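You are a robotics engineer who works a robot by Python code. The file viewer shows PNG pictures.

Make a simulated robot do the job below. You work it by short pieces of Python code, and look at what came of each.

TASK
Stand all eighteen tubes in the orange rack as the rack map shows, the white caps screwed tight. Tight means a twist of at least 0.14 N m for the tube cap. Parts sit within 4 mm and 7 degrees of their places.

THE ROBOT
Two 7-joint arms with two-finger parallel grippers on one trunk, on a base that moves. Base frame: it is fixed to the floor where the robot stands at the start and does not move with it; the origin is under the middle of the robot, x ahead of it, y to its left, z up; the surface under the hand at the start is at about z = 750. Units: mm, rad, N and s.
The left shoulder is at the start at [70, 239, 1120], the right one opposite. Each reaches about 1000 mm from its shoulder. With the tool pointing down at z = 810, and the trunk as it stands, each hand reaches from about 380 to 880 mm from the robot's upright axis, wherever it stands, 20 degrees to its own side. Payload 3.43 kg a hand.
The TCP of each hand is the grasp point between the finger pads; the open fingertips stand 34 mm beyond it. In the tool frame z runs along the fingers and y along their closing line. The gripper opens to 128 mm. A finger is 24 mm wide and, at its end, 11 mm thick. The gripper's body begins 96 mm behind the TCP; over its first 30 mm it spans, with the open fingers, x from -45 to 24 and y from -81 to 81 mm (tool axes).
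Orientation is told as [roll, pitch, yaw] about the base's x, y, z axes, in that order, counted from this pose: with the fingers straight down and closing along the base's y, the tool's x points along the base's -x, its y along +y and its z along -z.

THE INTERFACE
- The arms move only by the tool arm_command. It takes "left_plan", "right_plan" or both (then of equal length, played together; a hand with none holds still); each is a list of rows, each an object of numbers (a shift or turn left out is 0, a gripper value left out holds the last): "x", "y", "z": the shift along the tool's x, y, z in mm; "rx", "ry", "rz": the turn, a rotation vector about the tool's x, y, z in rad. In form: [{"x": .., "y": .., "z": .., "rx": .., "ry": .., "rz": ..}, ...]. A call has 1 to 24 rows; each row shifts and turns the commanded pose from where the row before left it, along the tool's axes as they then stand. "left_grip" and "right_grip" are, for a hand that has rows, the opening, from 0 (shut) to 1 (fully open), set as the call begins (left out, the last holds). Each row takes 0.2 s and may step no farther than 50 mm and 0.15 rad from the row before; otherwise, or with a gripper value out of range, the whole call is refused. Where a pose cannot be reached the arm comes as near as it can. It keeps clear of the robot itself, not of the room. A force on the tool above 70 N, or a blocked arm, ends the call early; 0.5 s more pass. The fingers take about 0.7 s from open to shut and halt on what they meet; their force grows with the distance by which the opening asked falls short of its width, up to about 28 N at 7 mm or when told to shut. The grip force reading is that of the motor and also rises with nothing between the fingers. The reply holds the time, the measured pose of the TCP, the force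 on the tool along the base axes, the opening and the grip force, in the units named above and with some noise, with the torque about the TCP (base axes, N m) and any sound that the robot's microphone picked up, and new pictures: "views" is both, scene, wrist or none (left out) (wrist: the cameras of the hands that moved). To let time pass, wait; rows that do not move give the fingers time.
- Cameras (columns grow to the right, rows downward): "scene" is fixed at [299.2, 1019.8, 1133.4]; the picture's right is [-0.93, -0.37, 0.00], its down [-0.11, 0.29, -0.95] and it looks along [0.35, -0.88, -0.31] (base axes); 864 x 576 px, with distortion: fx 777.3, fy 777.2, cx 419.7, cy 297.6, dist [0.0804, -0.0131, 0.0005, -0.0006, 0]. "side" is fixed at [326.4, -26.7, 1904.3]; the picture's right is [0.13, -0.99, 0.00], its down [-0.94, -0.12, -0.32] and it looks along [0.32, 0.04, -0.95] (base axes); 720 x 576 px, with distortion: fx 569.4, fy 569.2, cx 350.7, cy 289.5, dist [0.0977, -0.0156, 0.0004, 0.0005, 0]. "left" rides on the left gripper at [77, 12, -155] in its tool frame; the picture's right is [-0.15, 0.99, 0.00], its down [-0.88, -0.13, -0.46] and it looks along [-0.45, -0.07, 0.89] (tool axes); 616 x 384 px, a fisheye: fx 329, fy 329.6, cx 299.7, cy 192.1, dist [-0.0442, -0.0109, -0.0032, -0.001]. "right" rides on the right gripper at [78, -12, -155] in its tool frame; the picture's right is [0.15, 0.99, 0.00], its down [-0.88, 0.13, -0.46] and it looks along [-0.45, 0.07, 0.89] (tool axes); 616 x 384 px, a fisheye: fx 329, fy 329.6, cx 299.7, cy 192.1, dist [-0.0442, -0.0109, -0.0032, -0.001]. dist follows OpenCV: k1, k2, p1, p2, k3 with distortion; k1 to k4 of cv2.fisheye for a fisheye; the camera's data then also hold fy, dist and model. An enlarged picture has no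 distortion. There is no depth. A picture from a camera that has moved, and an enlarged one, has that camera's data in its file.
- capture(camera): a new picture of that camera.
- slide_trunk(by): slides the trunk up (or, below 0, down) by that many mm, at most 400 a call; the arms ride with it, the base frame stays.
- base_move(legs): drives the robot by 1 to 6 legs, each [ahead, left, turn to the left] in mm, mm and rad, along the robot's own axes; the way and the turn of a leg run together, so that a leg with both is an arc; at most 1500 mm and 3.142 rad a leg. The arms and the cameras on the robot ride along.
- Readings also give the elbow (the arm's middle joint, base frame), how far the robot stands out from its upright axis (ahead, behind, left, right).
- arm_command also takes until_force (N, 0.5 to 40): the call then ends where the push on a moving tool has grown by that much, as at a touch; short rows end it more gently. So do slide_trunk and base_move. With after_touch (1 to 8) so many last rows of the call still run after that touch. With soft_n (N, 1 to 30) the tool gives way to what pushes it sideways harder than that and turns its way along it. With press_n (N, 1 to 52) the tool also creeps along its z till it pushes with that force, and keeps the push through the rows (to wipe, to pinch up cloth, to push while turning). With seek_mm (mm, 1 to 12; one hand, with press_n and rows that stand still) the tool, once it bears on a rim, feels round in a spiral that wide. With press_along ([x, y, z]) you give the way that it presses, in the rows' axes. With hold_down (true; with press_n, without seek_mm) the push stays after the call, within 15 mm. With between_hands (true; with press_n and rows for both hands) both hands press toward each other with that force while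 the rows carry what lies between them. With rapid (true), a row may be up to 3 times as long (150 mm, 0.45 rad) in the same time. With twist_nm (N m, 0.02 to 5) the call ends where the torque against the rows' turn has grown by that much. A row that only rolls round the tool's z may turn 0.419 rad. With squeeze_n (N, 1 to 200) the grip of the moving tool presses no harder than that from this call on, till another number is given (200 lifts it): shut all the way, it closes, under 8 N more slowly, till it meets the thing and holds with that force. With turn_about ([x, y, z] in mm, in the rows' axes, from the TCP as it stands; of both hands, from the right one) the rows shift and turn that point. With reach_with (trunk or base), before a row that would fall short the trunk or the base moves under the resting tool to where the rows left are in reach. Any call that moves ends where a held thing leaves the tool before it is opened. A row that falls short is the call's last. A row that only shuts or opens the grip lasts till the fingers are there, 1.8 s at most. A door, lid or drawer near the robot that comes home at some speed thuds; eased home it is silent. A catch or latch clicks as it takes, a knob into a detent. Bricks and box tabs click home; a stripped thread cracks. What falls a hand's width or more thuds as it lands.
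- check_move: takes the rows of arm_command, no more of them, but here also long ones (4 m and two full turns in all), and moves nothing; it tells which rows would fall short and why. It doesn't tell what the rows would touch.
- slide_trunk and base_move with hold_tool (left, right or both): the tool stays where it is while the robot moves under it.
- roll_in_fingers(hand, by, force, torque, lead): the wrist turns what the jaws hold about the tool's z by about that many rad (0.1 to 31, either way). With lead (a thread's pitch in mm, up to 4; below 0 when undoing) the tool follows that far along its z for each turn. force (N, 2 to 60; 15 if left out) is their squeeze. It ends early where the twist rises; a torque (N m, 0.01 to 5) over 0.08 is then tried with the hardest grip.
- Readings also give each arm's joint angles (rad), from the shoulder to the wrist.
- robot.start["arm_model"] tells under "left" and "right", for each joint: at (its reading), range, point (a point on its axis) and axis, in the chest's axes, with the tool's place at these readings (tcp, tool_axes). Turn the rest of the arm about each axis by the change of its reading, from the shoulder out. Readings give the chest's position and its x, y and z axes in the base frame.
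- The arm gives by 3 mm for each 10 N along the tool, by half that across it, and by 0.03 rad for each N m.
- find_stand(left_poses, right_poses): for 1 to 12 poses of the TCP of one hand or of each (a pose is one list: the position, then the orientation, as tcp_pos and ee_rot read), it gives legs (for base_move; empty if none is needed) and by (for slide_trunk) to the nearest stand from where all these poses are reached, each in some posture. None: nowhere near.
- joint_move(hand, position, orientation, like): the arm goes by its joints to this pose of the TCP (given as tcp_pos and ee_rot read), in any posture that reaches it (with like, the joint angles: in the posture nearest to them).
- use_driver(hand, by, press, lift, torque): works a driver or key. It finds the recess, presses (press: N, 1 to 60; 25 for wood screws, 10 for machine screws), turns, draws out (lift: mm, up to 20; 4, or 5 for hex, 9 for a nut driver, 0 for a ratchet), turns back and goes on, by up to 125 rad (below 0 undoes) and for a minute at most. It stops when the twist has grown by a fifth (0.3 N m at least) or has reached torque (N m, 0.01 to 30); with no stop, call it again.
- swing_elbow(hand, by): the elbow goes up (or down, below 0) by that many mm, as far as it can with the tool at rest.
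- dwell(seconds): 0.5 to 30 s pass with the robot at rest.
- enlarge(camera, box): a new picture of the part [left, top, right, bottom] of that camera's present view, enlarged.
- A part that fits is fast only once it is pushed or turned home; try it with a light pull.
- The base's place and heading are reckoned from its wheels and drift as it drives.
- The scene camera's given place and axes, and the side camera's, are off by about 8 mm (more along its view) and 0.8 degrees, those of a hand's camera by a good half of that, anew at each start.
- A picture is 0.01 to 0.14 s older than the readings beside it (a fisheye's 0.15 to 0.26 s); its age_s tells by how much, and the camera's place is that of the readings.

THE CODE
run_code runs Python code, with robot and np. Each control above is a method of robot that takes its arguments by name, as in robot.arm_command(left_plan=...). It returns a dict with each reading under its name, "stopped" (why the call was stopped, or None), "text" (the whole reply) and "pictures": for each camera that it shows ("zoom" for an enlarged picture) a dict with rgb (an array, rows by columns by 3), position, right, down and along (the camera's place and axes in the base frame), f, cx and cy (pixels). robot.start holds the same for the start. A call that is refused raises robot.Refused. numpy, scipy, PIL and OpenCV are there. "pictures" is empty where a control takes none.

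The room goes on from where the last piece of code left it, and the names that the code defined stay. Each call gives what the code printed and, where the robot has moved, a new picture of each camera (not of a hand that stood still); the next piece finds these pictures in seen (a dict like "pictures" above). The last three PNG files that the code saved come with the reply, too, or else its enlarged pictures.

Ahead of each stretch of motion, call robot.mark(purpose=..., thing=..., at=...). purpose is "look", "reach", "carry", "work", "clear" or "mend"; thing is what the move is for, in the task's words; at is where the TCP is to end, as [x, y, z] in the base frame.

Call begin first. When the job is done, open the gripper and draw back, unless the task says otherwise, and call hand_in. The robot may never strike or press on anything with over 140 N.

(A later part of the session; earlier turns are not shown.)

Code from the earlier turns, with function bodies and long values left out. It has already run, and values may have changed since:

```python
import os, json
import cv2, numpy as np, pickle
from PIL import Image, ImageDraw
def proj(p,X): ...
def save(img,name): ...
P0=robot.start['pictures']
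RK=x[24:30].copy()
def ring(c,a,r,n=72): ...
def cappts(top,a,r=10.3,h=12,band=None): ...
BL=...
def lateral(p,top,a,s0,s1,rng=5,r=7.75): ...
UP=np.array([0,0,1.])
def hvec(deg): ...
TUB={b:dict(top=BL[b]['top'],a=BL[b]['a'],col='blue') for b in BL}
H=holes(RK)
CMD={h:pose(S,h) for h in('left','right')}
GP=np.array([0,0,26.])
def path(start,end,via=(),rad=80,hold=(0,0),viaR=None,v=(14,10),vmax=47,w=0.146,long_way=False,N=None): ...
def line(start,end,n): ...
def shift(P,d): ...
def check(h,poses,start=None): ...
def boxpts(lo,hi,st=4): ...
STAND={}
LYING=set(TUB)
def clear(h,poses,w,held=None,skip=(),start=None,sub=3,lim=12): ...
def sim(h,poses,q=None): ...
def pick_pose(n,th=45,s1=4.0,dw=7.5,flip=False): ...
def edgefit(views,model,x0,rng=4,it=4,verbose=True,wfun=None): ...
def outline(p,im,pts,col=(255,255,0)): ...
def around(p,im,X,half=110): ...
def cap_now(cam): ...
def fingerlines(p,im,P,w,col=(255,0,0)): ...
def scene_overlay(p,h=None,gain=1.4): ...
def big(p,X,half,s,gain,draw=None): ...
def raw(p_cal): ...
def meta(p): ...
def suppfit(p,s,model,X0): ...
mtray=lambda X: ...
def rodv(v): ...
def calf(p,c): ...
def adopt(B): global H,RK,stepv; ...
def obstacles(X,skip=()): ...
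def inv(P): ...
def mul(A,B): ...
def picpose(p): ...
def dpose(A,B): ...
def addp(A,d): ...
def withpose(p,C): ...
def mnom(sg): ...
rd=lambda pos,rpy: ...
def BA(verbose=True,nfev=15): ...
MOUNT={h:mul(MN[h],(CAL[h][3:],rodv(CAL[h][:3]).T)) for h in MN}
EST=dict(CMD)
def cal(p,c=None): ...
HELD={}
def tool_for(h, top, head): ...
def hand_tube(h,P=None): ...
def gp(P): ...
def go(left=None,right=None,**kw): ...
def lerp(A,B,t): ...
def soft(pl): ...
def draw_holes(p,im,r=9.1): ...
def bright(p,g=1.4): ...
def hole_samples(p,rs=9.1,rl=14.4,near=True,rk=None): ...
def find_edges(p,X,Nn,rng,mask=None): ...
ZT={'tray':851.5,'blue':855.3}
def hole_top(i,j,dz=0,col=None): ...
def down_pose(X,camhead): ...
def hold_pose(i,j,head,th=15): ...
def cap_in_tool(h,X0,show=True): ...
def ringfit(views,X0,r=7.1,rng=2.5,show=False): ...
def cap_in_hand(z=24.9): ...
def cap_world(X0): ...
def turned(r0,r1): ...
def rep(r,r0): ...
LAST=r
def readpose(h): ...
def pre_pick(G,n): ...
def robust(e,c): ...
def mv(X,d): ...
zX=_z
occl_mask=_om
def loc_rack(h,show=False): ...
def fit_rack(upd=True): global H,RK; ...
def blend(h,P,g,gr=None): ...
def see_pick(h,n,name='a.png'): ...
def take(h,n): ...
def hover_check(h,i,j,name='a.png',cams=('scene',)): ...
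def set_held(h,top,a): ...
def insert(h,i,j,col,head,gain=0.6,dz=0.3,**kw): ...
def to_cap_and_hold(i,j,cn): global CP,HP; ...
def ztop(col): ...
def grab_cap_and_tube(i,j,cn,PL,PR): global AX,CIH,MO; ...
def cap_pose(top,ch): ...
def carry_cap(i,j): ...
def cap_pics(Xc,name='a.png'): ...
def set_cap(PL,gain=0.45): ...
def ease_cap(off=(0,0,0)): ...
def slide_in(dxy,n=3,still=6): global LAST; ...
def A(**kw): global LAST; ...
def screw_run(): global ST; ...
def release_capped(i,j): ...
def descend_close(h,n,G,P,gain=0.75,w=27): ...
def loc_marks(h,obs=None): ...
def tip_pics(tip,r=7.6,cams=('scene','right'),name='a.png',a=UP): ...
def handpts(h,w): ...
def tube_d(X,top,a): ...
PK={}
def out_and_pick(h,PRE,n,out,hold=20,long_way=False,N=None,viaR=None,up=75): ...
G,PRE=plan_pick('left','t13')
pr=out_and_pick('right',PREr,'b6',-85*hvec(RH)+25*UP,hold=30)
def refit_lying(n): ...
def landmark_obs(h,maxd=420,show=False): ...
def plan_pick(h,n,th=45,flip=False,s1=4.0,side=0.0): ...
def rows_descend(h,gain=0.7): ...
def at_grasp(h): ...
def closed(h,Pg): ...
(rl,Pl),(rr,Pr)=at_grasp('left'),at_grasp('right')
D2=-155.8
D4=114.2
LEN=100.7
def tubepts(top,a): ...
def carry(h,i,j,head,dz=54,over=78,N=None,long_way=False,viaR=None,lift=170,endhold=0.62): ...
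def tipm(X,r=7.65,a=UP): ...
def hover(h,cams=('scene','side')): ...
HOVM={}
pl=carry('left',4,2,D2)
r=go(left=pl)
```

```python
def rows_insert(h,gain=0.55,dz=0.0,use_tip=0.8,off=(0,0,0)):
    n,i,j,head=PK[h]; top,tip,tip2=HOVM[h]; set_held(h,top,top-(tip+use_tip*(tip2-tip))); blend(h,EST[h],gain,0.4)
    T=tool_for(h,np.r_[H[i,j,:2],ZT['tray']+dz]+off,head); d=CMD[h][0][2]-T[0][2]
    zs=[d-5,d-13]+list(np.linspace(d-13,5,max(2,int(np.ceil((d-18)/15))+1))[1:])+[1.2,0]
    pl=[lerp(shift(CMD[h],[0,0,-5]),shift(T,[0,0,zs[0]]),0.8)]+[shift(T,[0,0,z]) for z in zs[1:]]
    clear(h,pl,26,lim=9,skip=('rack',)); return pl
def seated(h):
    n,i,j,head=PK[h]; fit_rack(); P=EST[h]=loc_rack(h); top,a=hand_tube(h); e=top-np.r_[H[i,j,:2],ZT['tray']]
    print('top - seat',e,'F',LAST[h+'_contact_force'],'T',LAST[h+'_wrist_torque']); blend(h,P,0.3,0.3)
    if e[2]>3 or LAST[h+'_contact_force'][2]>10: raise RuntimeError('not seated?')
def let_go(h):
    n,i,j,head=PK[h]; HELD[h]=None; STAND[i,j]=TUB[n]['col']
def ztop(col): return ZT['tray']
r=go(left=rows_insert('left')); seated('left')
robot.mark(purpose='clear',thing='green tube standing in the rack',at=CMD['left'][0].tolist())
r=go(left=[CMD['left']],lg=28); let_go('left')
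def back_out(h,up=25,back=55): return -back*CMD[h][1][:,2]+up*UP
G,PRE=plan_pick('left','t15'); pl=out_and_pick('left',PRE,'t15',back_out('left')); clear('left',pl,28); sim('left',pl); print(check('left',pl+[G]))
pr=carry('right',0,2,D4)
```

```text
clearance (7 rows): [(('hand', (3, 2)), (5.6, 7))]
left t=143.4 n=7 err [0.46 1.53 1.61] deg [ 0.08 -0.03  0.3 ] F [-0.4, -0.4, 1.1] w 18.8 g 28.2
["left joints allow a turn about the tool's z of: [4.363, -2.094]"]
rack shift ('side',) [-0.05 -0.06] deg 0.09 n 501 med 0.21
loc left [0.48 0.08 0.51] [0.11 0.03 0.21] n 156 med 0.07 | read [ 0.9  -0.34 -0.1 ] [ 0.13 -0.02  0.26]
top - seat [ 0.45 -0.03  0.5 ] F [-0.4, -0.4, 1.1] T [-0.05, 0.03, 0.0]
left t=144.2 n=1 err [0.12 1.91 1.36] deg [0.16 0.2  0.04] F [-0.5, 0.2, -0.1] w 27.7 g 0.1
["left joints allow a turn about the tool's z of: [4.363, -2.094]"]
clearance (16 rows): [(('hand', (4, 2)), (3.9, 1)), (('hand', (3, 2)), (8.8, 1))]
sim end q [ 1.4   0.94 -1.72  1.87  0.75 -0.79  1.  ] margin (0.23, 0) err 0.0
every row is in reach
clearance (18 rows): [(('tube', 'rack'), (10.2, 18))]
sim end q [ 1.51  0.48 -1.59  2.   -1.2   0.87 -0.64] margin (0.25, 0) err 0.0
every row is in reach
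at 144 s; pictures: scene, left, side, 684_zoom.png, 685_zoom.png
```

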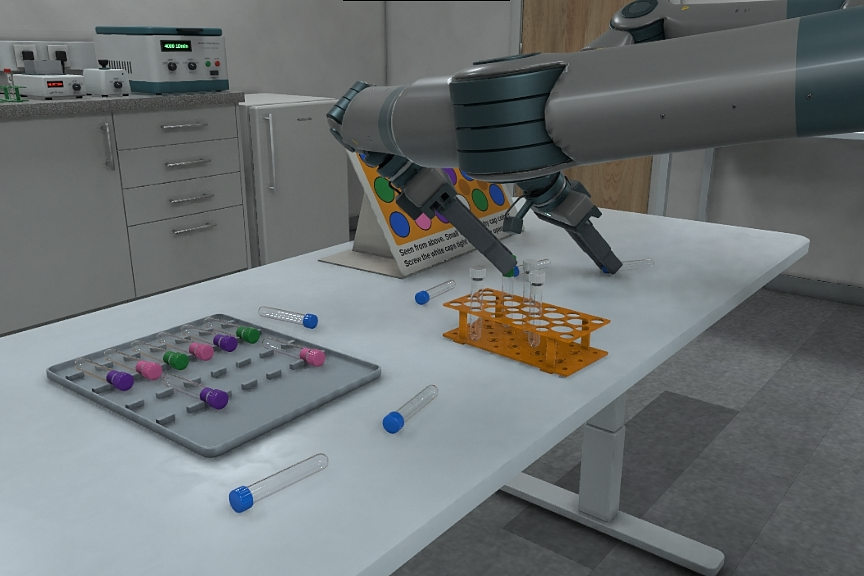

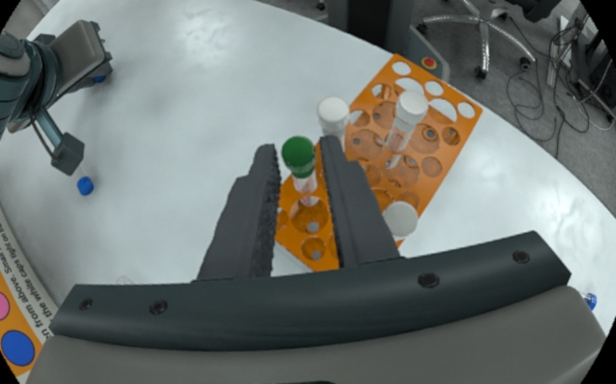

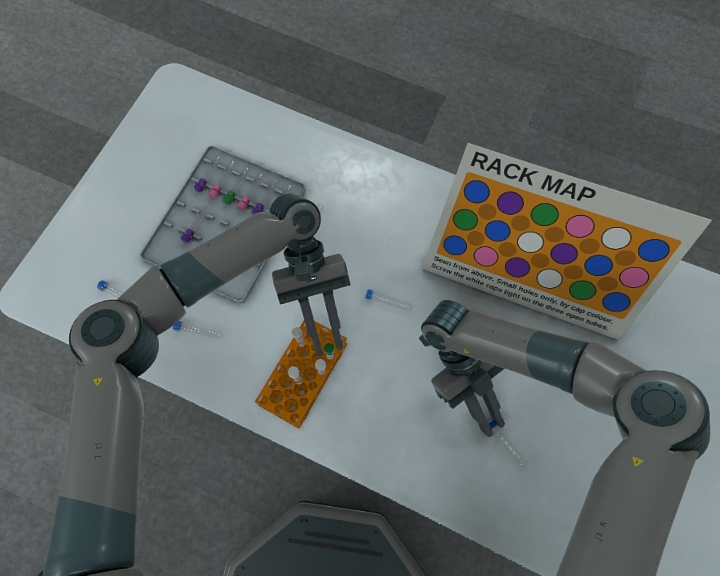

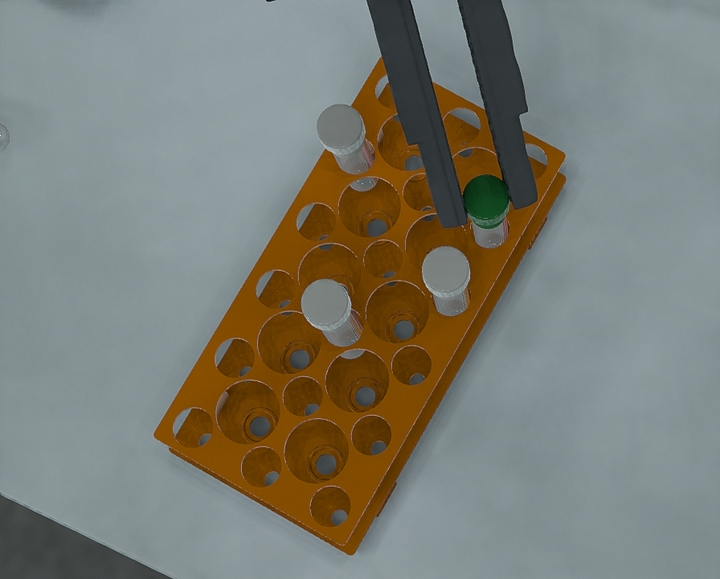

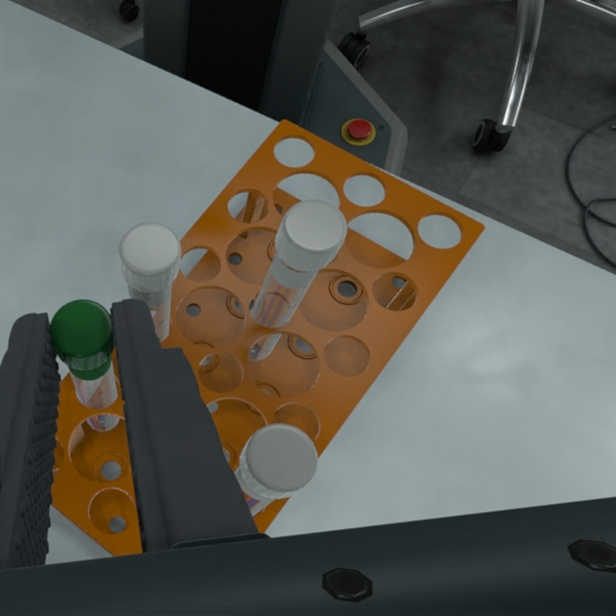

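```python
def both_pics(h_pick):
    see_pick(h_pick,PK[h_pick][0],'pk.png'); a=np.array(Image.open('pk.png'))[50:350,100:516]; b=np.array(Image.open('hov.png')); os.remove('pk.png'); os.remove('hov.png'); save(np.hstack([b,a]),'a.png')
robot.mark(purpose='carry',thing='blue tube to its hole (right hand); left hand reaches for the pink tube',at=(pr[-1][0]-[0,0,54]).tolist())
r=go(left=pl,right=pr,lg=28); print(r['right_joint angles'],r['left_joint angles'])
hover('right'); EST['left']=loc_marks('left'); both_pics('left')
```

```text
left t=148.7 n=18 err [1.84 1.13 0.66] deg [-0.09 -0.01 -0.05] F [0.1, 0.0, -0.7] w 27.7 g 0.0
right t=148.7 n=18 err [-0.82  0.4  -0.7 ] deg [ 0.05  0.06 -0.05] F [0.0, 0.1, 0.6] w 18.5 g 28.0
["left joints allow a turn about the tool's z of: [4.712, -3.665]", "right joints allow a turn about the tool's z of: [5.236, -2.443]"]
[1.436, 0.482, -1.503, 2.011, -1.272, 0.937, -0.593] [1.333, 0.949, -1.627, 1.871, 0.749, -0.82, 0.946]
rack shift ('side',) [-0.1  -0.07] deg 0.04 n 368 med 0.20
loc right [-0.46 -0.25 -1.77] [ 0.01  0.01 -0.11] n 32 med 0.12 | read [-0.66 -0.61 -2.13] [-0.01  0.02 -0.06]
top - hole [-0.4  -0.29] tip - hole: model [-0.42 -0.28] seen [1.01 0.41] in-hand shift [-0.04  1.59]
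marks left 7 [1.44 1.23 0.08] [-0.11  0.03  0.03] max res 0.4 | read [ 1.44 -0.35 -0.99] [-0.12  0.04  0.02]
tube top in tool [17.   -1.52 49.51]
at 149 s; pictures: scene, right, left, side, a.png
```

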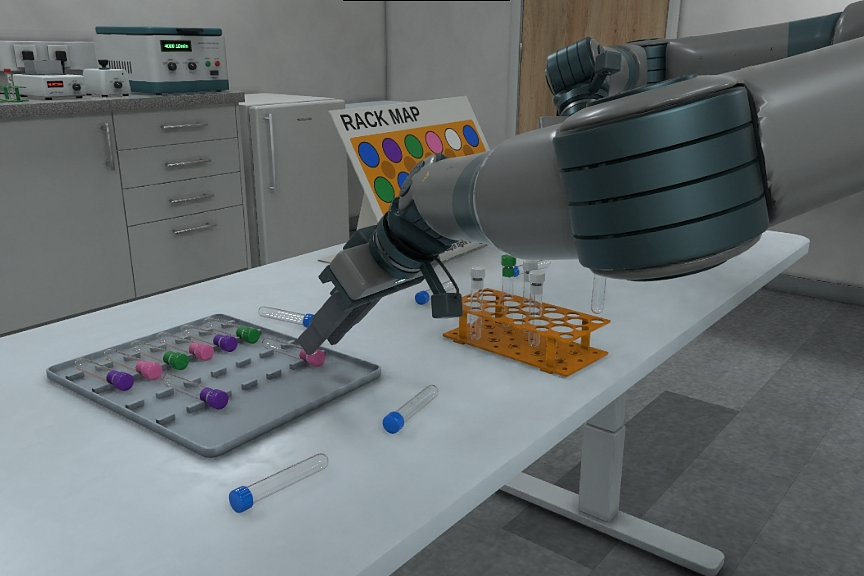

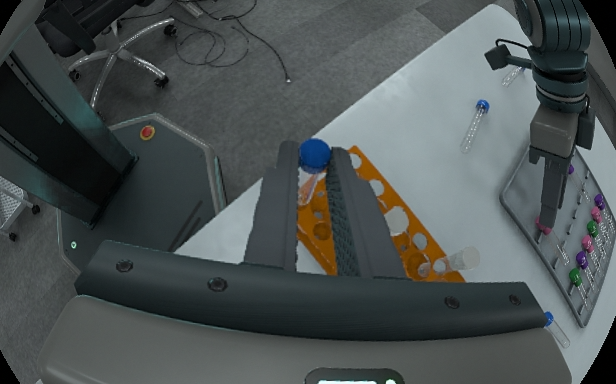

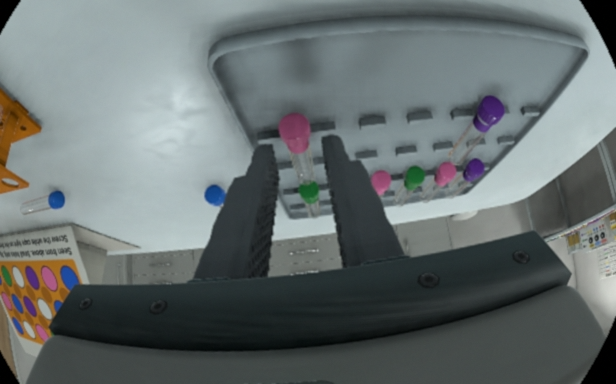

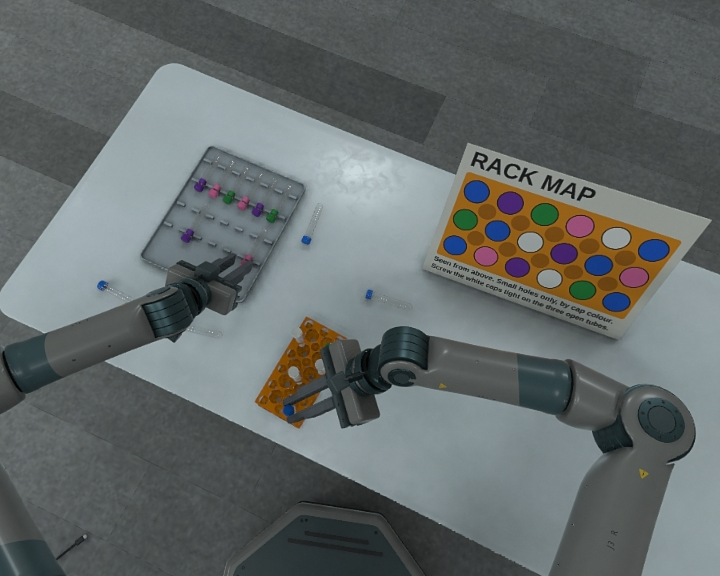

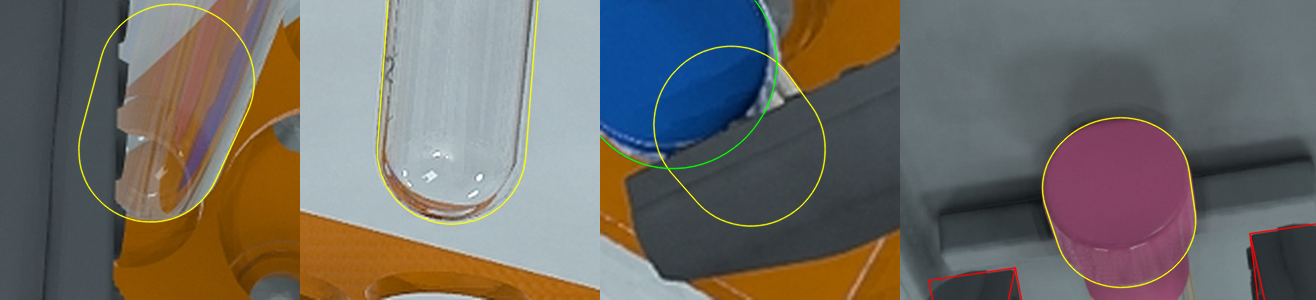

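```python
def seat_and_grip(hs,hp,open_to=28,**kw):
    r=go(**{hs:rows_insert(hs,**kw),hp:rows_descend(hp,0.6)}); seated(hs); rows,Pg=at_grasp(hp)
    robot.mark(purpose='clear',thing='%s tube standing in the rack; the other hand grips the %s tube'%(TUB[PK[hs][0]]['col'],TUB[PK[hp][0]]['col']),at=CMD[hs][0].tolist())
    r=go(**{hs:[CMD[hs]],hp:rows,hs[0]+'g':open_to,hp[0]+'g':0}); let_go(hs); save(closed(hp,Pg),'a.png')
seat_and_grip('right','left',open_to=32,use_tip=1.0,gain=0.6)
Gr,PREr=plan_pick('right','b5',th=40); pr=out_and_pick('right',PREr,'b5',back_out('right',30,60)); clear('right',pr,32,lim=20); sim('right',pr); print(check('right',pr+[Gr]))
pl=carry('left',1,2,D2)
print(np.array([np.r_[gp(P),P[0]-236*P[1][:,2],gp(Q),Q[0]-236*Q[1][:,2]] for P,Q in zip(pr,pl)]).round(0))
```

```text
clearance (7 rows): []
clearance (4 rows): [(('hand', 'tray'), (2.0, 4)), (('hand', 't15'), (3.6, 2))]
left t=150.4 n=7 err [ 1.07 -1.28  0.61] deg [-0.09 -0.01 -0.05] F [-0.4, -0.2, 0.2] w 27.7 g 0.1
right t=150.4 n=7 err [-0.6   3.13  1.49] deg [ 0.12  0.13 -0.01] F [-0.1, -0.1, 0.6] w 18.5 g 27.9
["left joints allow a turn about the tool's z of: [4.712, -3.665]", "right joints allow a turn about the tool's z of: [5.236, -2.443]"]
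rack shift ('side',) [-0.62  0.48] deg -0.39 n 445 med 0.21
loc right [-0.65  2.31  0.39] [ 0.05  0.1  -0.04] n 65 med 0.10 | read [-0.05  2.28  0.04] [ 0.04  0.13 -0.06]
top - seat [-0.12  1.03  0.43] F [-0.1, -0.1, 0.6] T [0.0, 0.01, 0.01]
marks left 7 [ 0.78 -1.36 -0.1 ] [-0.1   0.02  0.04] max res 1.8 | read [ 0.13 -1.8  -0.8 ] [-0.1   0.02  0.02]
at grasp: err world [ 0.78 -1.36 -0.1 ] tool [-0.75 -1.08  0.87]
left t=150.9 n=1 err [ 0.47 -0.88  1.91] deg [-0.09  0.12  0.02] F [-0.2, 0.4, 0.9] w 18.5 g 27.9
right t=150.9 n=1 err [-0.3   0.44  0.98] deg [-0.07  0.07 -0.01] F [-0.4, 0.5, -0.8] w 31.9 g 0.0
["left joints allow a turn about the tool's z of: [4.712, -3.665]", "right joints allow a turn about the tool's z of: [5.236, -2.443]"]
marks left 5 [ 0.47 -0.76  0.76] [-0.08  0.09  0.04] max res 1.8 | read [-0.49 -0.96  0.49] [-0.08  0.09  0.02]
before centring [10.47  0.84 25.62] [ 0.71  0.   -0.71]
cap in the wrist picture: across [-1.24 -0.24] -> [ 9.29  0.   25.22]
clearance (16 rows): [(('hand', (0, 2)), (6.0, 1)), (('hand', 'b5'), (14.3, 16))]
sim end q [ 1.67  0.12 -2.18  1.18 -1.32  1.73 -0.15] margin (0.25, 12) err 0.0
every row is in reach
clearance (17 rows): [(('tube', 'rack'), (10.2, 17))]
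sim end q [ 1.59  0.57 -1.69  1.63  2.36 -1.56  1.43] margin (0.32, 10) err 0.0
every row is in reach
[[ 442.   88.  863.  518.  -82. 1048.  743.  264.  788.  570.  317.  977.]
 [ 453.   69.  889.  522.  -86. 1088.  743.  263.  821.  582.  313. 1022.]
 [ 472.   42.  904.  534.  -91. 1121.  738.  260.  863.  602.  305. 1083.]
 [ 492.   18.  907.  547.  -90. 1139.  728.  254.  899.  620.  295. 1134.]
 [ 510.   -4.  904.  561.  -85. 1148.  712.  244.  927.  634.  282. 1174.]
 [ 528.  -24.  898.  575.  -76. 1151.  689.  230.  944.  643.  267. 1200.]
 [ 546.  -43.  893.  591.  -66. 1150.  664.  214.  952.  650.  251. 1210.]
 [ 563.  -63.  888.  609.  -56. 1145.  638.  197.  955.  656.  237. 1214.]
 [ 581.  -83.  882.  628.  -46. 1137.  612.  181.  959.  662.  224. 1213.]
 [ 599. -103.  876.  650.  -38. 1124.  585.  163.  963.  666.  212. 1208.]
 [ 616. -126.  865.  672.  -32. 1103.  556.  145.  967.  666.  201. 1199.]
 [ 629. -150.  846.  693.  -31. 1071.  525.  125.  972.  661.  188. 1187.]
 [ 633. -171.  818.  704.  -31. 1028.  488.  102.  967.  648.  174. 1162.]
 [ 630. -181.  797.  703.  -35. 1002.  473.   92.  936.  642.  168. 1121.]
 [ 629. -184.  790.  701.  -38.  995.  473.   92.  912.  642.  168. 1097.]
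 [ 628. -184.  788.  701.  -39.  993.  473.   92.  904.  642.  168. 1089.]]
at 151 s; pictures: scene, right, left, side, a.png
```

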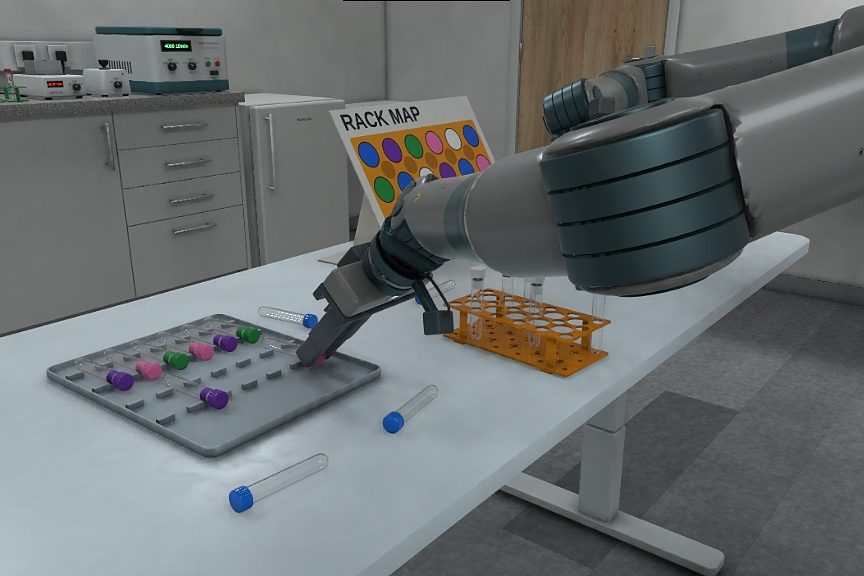

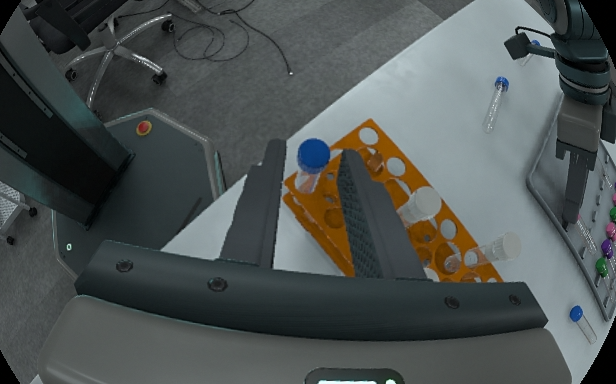

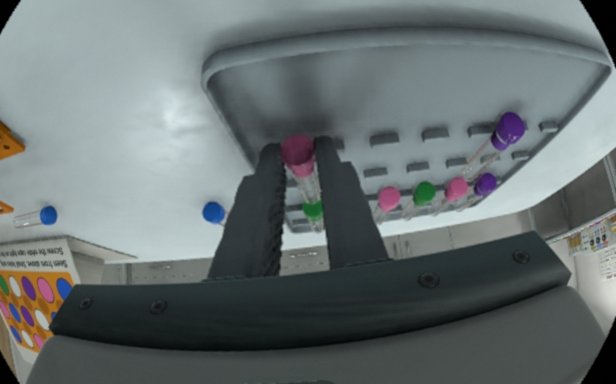

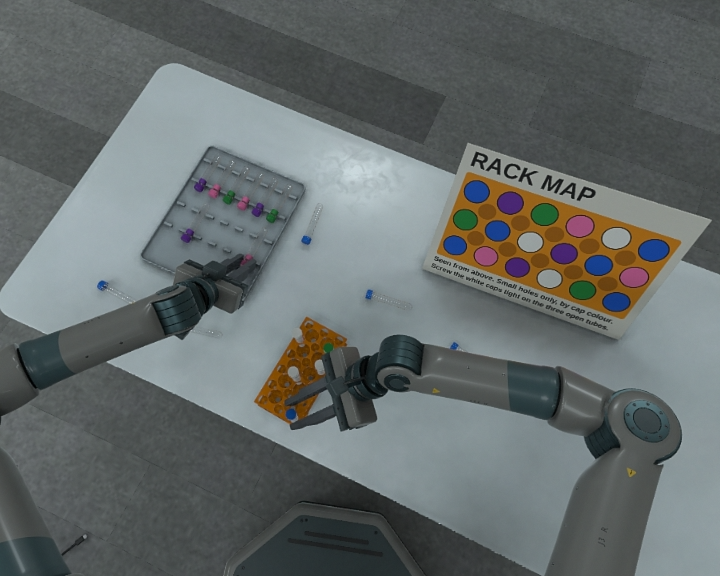

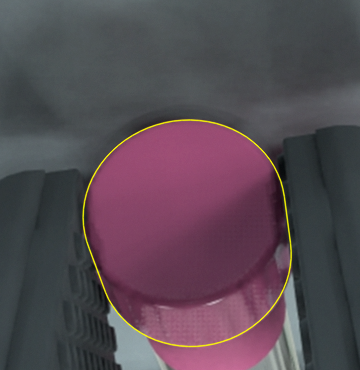

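```python
robot.mark(purpose='carry',thing='pink tube to its hole (left hand); right hand reaches for a blue tube',at=(pl[-1][0]-[0,0,54]).tolist())
r=go(left=pl,right=pr,rg=32); print(r['right_joint angles'],r['left_joint angles'])
hover('left'); EST['right']=loc_marks('right'); both_pics('right')
```

```text
left t=154.7 n=17 err [-0.91 -1.15  2.26] deg [-0.04  0.09 -0.19] F [0.3, 0.9, 0.4] w 18.5 g 28.1
right t=154.7 n=17 err [ 0.6  -0.    0.69] deg [ 0.07 -0.14 -0.04] F [0.5, -0.2, -1.0] w 31.9 g 0.0
["left joints allow a turn about the tool's z of: [4.712, -1.92]", "right joints allow a turn about the tool's z of: [3.142, -2.793]"]
[1.646, 0.145, -2.114, 1.204, -1.377, 1.772, -0.12] [1.531, 0.576, -1.599, 1.648, 2.313, -1.592, 1.48]
rack shift ('side',) [-0.   -0.05] deg 0.05 n 313 med 0.21
loc left [-1.34 -2.13  0.41] [-0.    0.05 -0.14] n 15 med 0.16 | read [-1.16 -2.12  0.4 ] [ 0.01  0.05 -0.15]
top - hole [-1.47 -2.14] tip - hole: model [-1.55 -2.14] seen [-3.22 -1.3 ] in-hand shift [-1.19  1.45]
marks right 1 [ 0.51 -0.61  0.16] [-0.04 -0.19 -0.02] max res 0.3 | read [ 1.14 -0.35 -0.5 ] [-0.03 -0.19 -0.02]
tube top in tool [14.96 -0.88 50.51]
at 155 s; pictures: scene, right, left, side, a.png
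```

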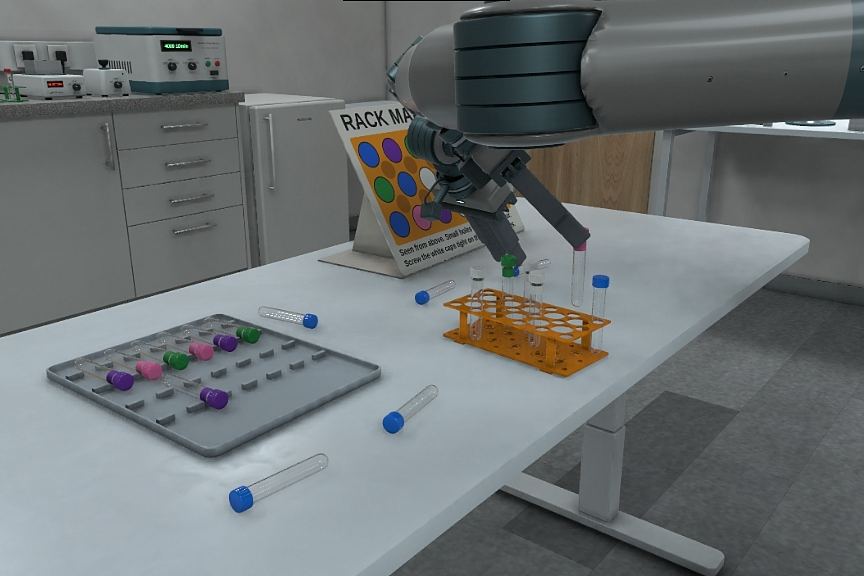

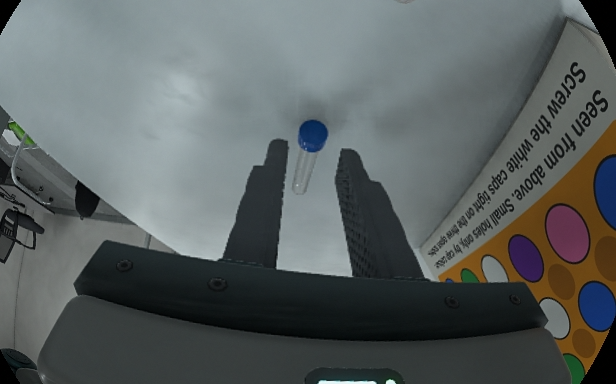

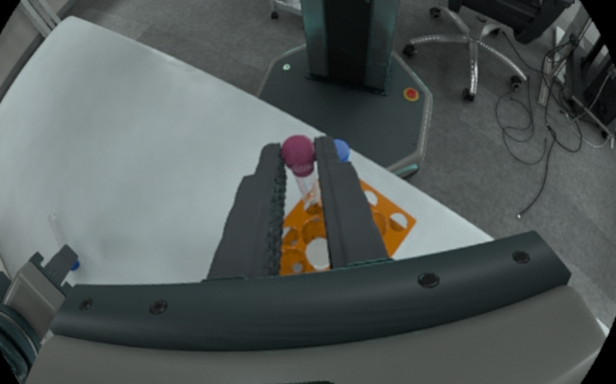

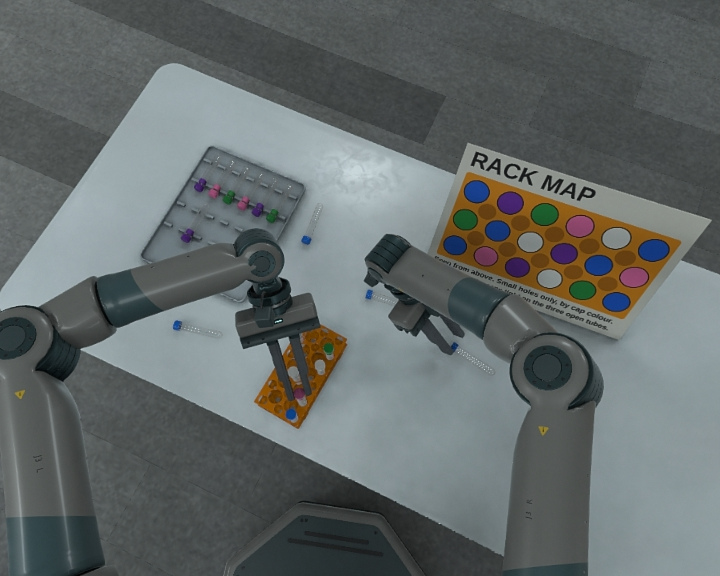

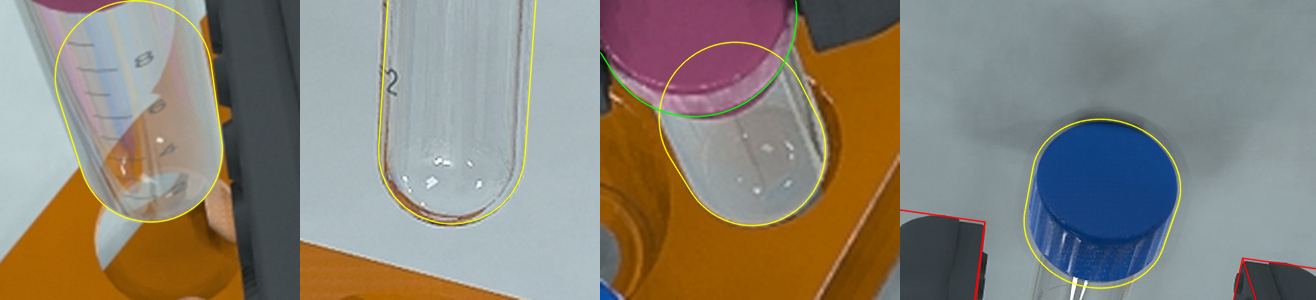

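```python
seat_and_grip('left','right',open_to=27,use_tip=1.0,gain=0.6)
G,PRE=plan_pick('left','t11'); pl=out_and_pick('left',PRE,'t11',back_out('left',35,50)); clear('left',pl,27,lim=16); sim('left',pl); print(check('left',pl+[G]))
pr=carry('right',5,2,D4)
print(np.array([np.r_[gp(P),P[0]-236*P[1][:,2],gp(Q),Q[0]-236*Q[1][:,2]] for P,Q in zip(pr,pl)]).round(0)[::2])
```

```text
clearance (7 rows): [(('hand', (0, 2)), (6.3, 7))]
clearance (4 rows): [(('hand', 'table'), (2.2, 4))]
left t=156.3 n=7 err [ 1.14 -0.46  0.45] deg [ 0.19 -0.07 -0.05] F [-0.4, 0.3, 0.3] w 18.5 g 28.3
right t=156.3 n=7 err [0.27 2.33 0.33] deg [-0.17  0.14 -0.03] F [-0.9, 0.1, -0.2] w 31.9 g 0.1
["left joints allow a turn about the tool's z of: [4.538, -2.094]", "right joints allow a turn about the tool's z of: [3.142, -2.793]"]
rack shift ('side',) [ 0.02 -0.3 ] deg 0.23 n 252 med 0.21
loc left [ 0.56 -1.14 -0.34] [ 0.15 -0.    0.05] n 16 med 0.18 | read [ 1.11 -1.4  -0.49] [ 0.21 -0.02  0.03]
top - seat [ 0.41 -0.75 -0.37] F [-0.4, 0.3, 0.3] T [0.0, -0.01, 0.02]
marks right 1 [1.51 1.04 0.65] [-0.15  0.1  -0.05] max res 0.1 | read [1.5  1.26 0.32] [-0.15  0.1  -0.05]
at grasp: err world [1.51 1.04 0.65] tool [ 0.86  0.88 -1.51]
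left t=156.9 n=1 err [1.08 0.08 0.45] deg [ 0.11  0.04 -0.06] F [-0.9, 0.4, -0.1] w 26.8 g 0.1
right t=156.9 n=1 err [ 0.27  1.43 -0.37] deg [-0.15  0.18 -0.01] F [0.6, 0.2, 0.1] w 19.0 g 28.0
["left joints allow a turn about the tool's z of: [4.538, -2.094]", "right joints allow a turn about the tool's z of: [3.142, -2.793]"]
before centring [ 9.4  -0.01 25.53] [ 0.76 -0.   -0.64]
cap in the wrist picture: across [-0.53  0.04] -> [ 8.9   0.   25.35]
clearance (16 rows): [(('hand', (1, 2)), (3.4, 1)), (('hand', (0, 2)), (9.2, 1)), (('hand', (2, 1)), (11.8, 1)), (('hand', 't11'), (12.9, 16))]
sim end q [ 1.37  1.06 -1.65  1.58  1.16 -0.59  0.43] margin (0.37, 2) err 0.0
every row is in reach
clearance (17 rows): [(('tube', 'rack'), (10.2, 17))]
sim end q [ 1.45  0.48 -1.51  1.45 -0.89  1.16 -1.2 ] margin (0.25, 0) err 0.0
every row is in reach
[[ 623. -195.  784.  696.  -50.  989.  481.   95.  864.  648.  170. 1052.]
 [ 622. -191.  850.  682.  -87. 1083.  529.  139.  908.  658.  200. 1127.]
 [ 620. -174.  902.  670. -127. 1155.  577.  201.  903.  648.  248. 1150.]
 [ 617. -141.  939.  663. -156. 1196.  619.  256.  894.  625.  296. 1152.]
 [ 612.  -96.  955.  662. -170. 1201.  661.  311.  884.  600.  349. 1137.]
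 [ 607.  -45.  964.  667. -174. 1184.  707.  370.  872.  585.  412. 1100.]
 [ 600.   17.  966.  677. -156. 1148.  758.  408.  824.  590.  459. 1019.]
 [ 598.   35.  912.  680. -148. 1080.  773.  406.  794.  599.  458.  983.]]
at 157 s; pictures: scene, right, left, side, a.png
```

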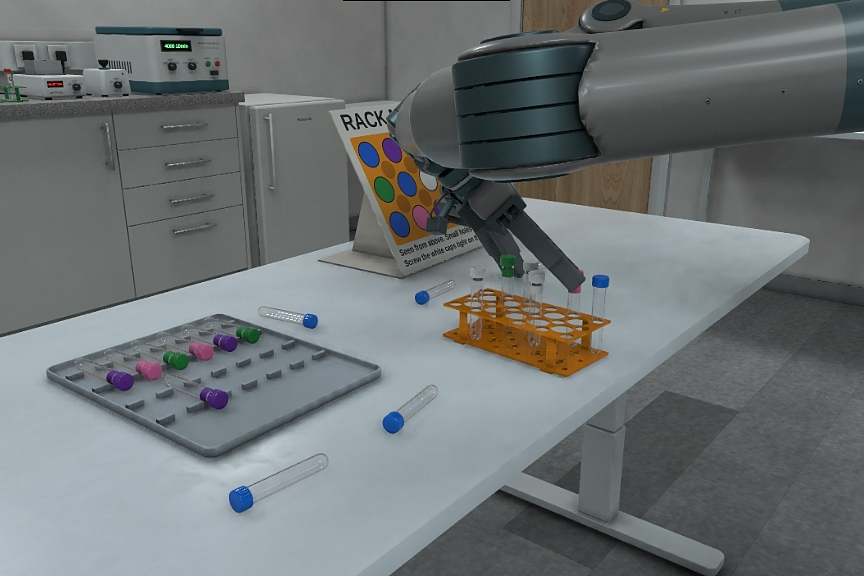

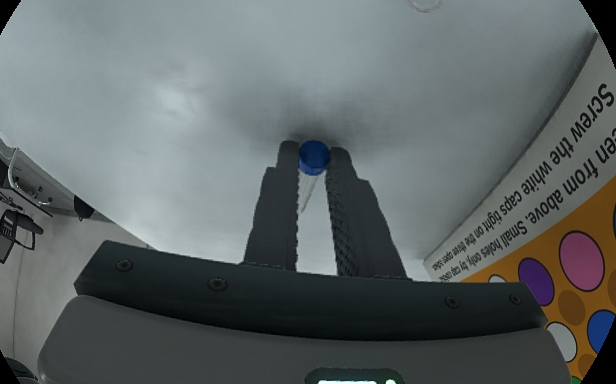

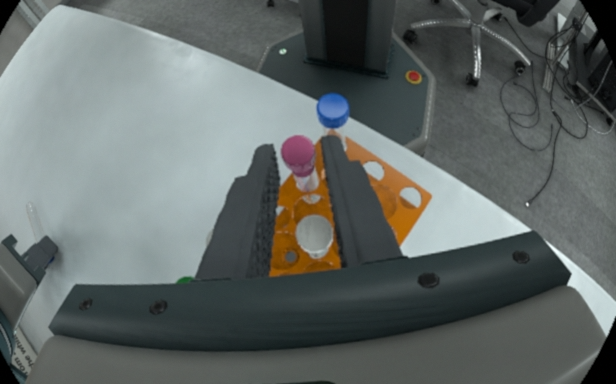

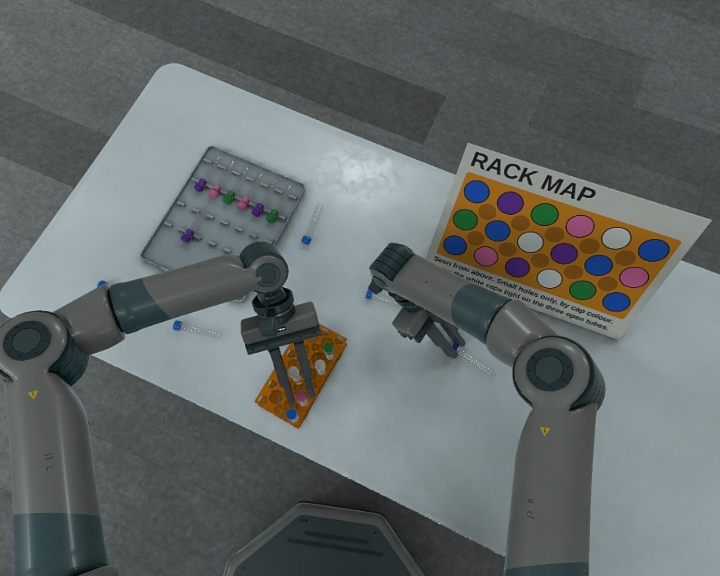

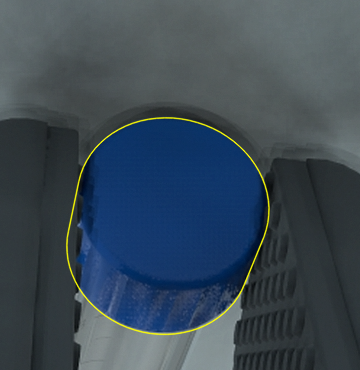

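```python
robot.mark(purpose='carry',thing='blue tube to its hole (right hand); left hand reaches for the purple tube',at=(pr[-1][0]-[0,0,54]).tolist())
r=go(left=pl,right=pr,lg=27); print(r['right_joint angles'],r['left_joint angles'])
hover('right'); EST['left']=loc_marks('left'); both_pics('left')
```

```text
left t=160.8 n=17 err [1.95 1.34 0.  ] deg [ 0.09  0.   -0.01] F [0.4, 0.0, -0.5] w 26.8 g 0.1
right t=160.8 n=17 err [-1.5   1.23  0.66] deg [-0.01  0.12 -0.07] F [-0.6, -0.5, 0.1] w 19.0 g 28.0
["left joints allow a turn about the tool's z of: [4.014, -2.793]", "right joints allow a turn about the tool's z of: [4.887, -1.92]"]
[1.4, 0.48, -1.428, 1.471, -0.955, 1.187, -1.155] [1.321, 1.059, -1.587, 1.58, 1.147, -0.606, 0.417]
rack shift ('side',) [-0.18 -0.12] deg 0.05 n 506 med 0.21
loc right [-0.84  0.73 -0.37] [ 0.01  0.11 -0.2 ] n 94 med 0.11 | read [-0.8   0.29 -1.2 ] [-0.07  0.08 -0.13]
top - hole [-0.68  0.79] tip - hole: model [-0.86  0.81] seen [-2.45  1.36] in-hand shift [-1.15 -1.23]
marks left 4 [ 1.78  0.51 -0.51] [-0.    0.01 -0.01] max res 0.6 | read [ 2.13 -0.01 -1.16] [0.01 0.01 0.  ]
tube top in tool [16.96 -1.   48.72]
at 161 s; pictures: scene, right, left, side, a.png
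```

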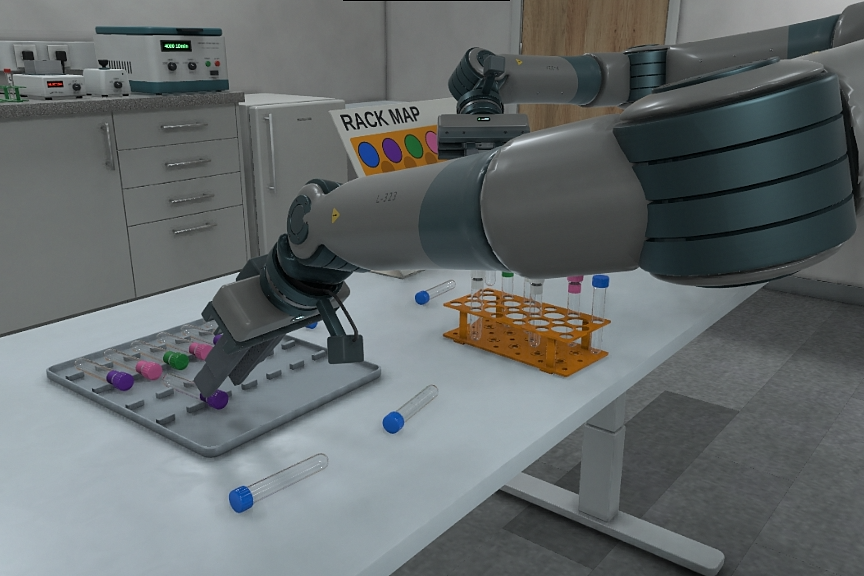

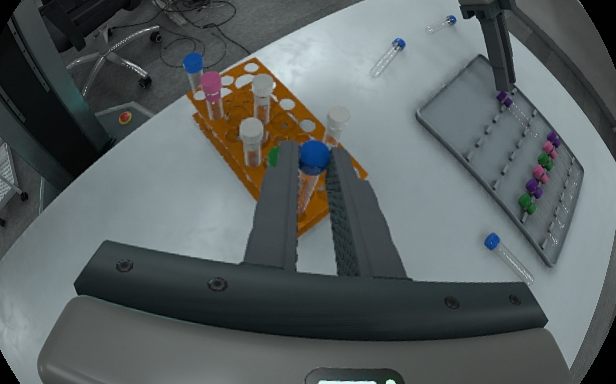

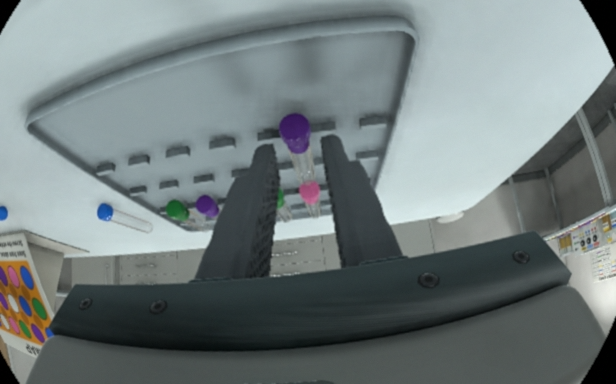

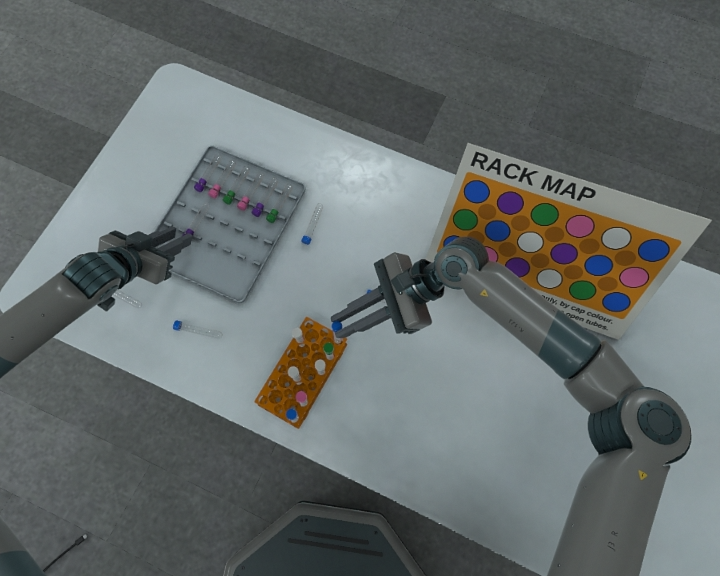

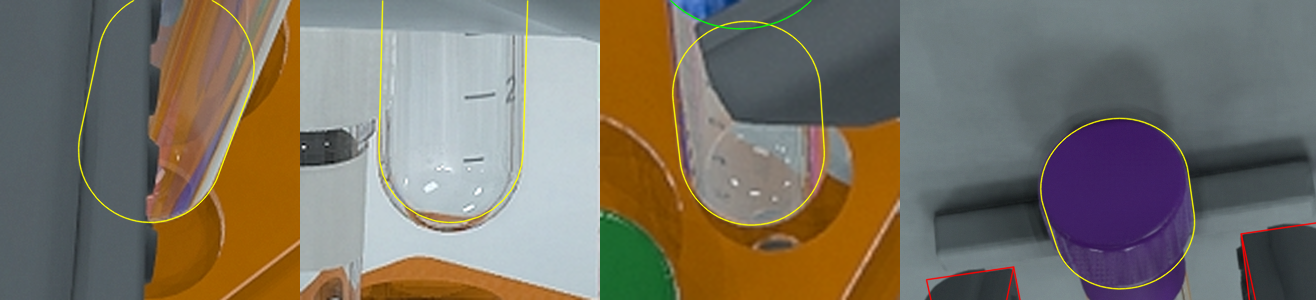

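```python
seat_and_grip('right','left',open_to=30,use_tip=1.0,gain=0.55,dz=0.6)
g0=gp(CMD['right']); REST=(np.array([500,-270,930.])-CMD['right'][1]@GP,CMD['right'][1])
pr=path(CMD['right'],REST,via=[g0+back_out('right',35,70)],rad=[(70,120)],v=(10,6)); clear('right',pr,30,lim=20); sim('right',pr); print(check('right',pr))
def cap_leans():
    out={}; p=zX('side',np.r_[RK[:2],830],60); im=bright(p,1.2)
    for ij,col in STAND.items():
        X0=hole_top(*ij); nad=(proj(p,X0-10*UP)-proj(p,X0))[0]; nad/=np.linalg.norm(nad)
        m=lambda x:cappts(X0+[x[0],x[1],0],UP,9.75,11.5)
        x=edgefit([p],m,np.zeros(2),rng=3.2,it=6,verbose=False,wfun=lambda p,Q,nr:nr@nad<0.4); out[ij]=x; outline(p,im,m(x))
    u=hvec(np.degrees(RK[3]))[:2]; v=np.array([-u[1],u[0]])
    print('cap offsets (along rack, to left):',{k:np.round([x@u,x@v],1).tolist() for k,x in out.items()}); save(im,'leans.png'); return out
LE=cap_leans()
pl=carry('left',2,2,np.degrees(RK[3])-90)
```

```text
clearance (7 rows): [(('hand', (4, 2)), (6.2, 6))]
clearance (4 rows): [(('hand', 'tray'), (2.0, 4)), (('hand', 't11'), (3.2, 2))]
left t=162.4 n=7 err [-0.03  0.83  0.06] deg [ 0.09  0.   -0.01] F [-0.4, -0.1, -0.2] w 26.8 g 0.0
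right t=162.4 n=7 err [-0.7   0.08  1.75] deg [-0.    0.3  -0.22] F [0.9, 0.8, 1.3] w 19.0 g 27.9
["left joints allow a turn about the tool's z of: [4.189, -2.793]", "right joints allow a turn about the tool's z of: [5.061, -1.92]"]
rack shift ('side',) [-0.77 -0.28] deg -0.38 n 497 med 0.21
loc right [-1.21 -0.03  1.87] [ 0.04  0.29 -0.24] n 112 med 0.09 | read [-0.64 -1.27  0.76] [-0.05  0.32 -0.19]
top - seat [0.   0.72 2.54] F [0.9, 0.8, 1.3] T [0.04, 0.02, -0.01]
marks left 4 [-0.51  0.15 -1.32] [-0.02 -0.01  0.01] max res 0.4 | read [-0.56  0.08 -1.51] [-0.02 -0.01  0.01]
at grasp: err world [-0.51  0.15 -1.32] tool [ 1.3  -0.01  0.58]
left t=163.2 n=1 err [-0.33  0.33  0.76] deg [ 0.01  0.02 -0.09] F [0.2, 0.2, -0.4] w 18.8 g 28.1
right t=163.2 n=1 err [-0.13  0.29  1.09] deg [-0.04  0.28 -0.17] F [0.2, 0.5, -0.5] w 29.9 g 0.0
["left joints allow a turn about the tool's z of: [4.189, -2.793]", "right joints allow a turn about the tool's z of: [5.061, -1.92]"]
marks left 2 [-0.23 -1.05  0.33] [-0.1   0.05 -0.04] max res 0.2 | read [-0.32 -0.85 -0.13] [-0.1   0.05 -0.04]
before centring [ 9.29  0.91 25.77] [ 0.71 -0.   -0.71]
cap in the wrist picture: across [-1.67 -0.06] -> [ 7.71  0.   25.22]
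clearance (10 rows): [(('hand', (5, 2)), (3.9, 1)), (('hand', (4, 2)), (9.7, 1))]
sim end q [ 1.4   1.12 -1.39  1.72 -0.79  1.47 -1.44] margin (0.54, 9) err 0.0
every row is in reach
cap offsets (along rack, to left): {(4, 0): [-2.5, 0.4], (2, 1): [-0.8, 2.5], (3, 2): [0.1, 0.1], (4, 2): [1.6, 2.3], (0, 2): [0.9, -0.8], (1, 2): [2.1, 0.4], (5, 2): [-0.6, 0.2]}
clearance (19 rows): [(('tube', 'rack'), (10.2, 19)), (('tube', (2, 1)), (11.2, 16))]
sim end q [ 1.49  0.83 -1.54  1.91  2.16 -1.09  2.1 ] margin (0.55, 9) err 0.0
every row is in reach
at 163 s; pictures: scene, right, left, side, a.png, leans.png
```

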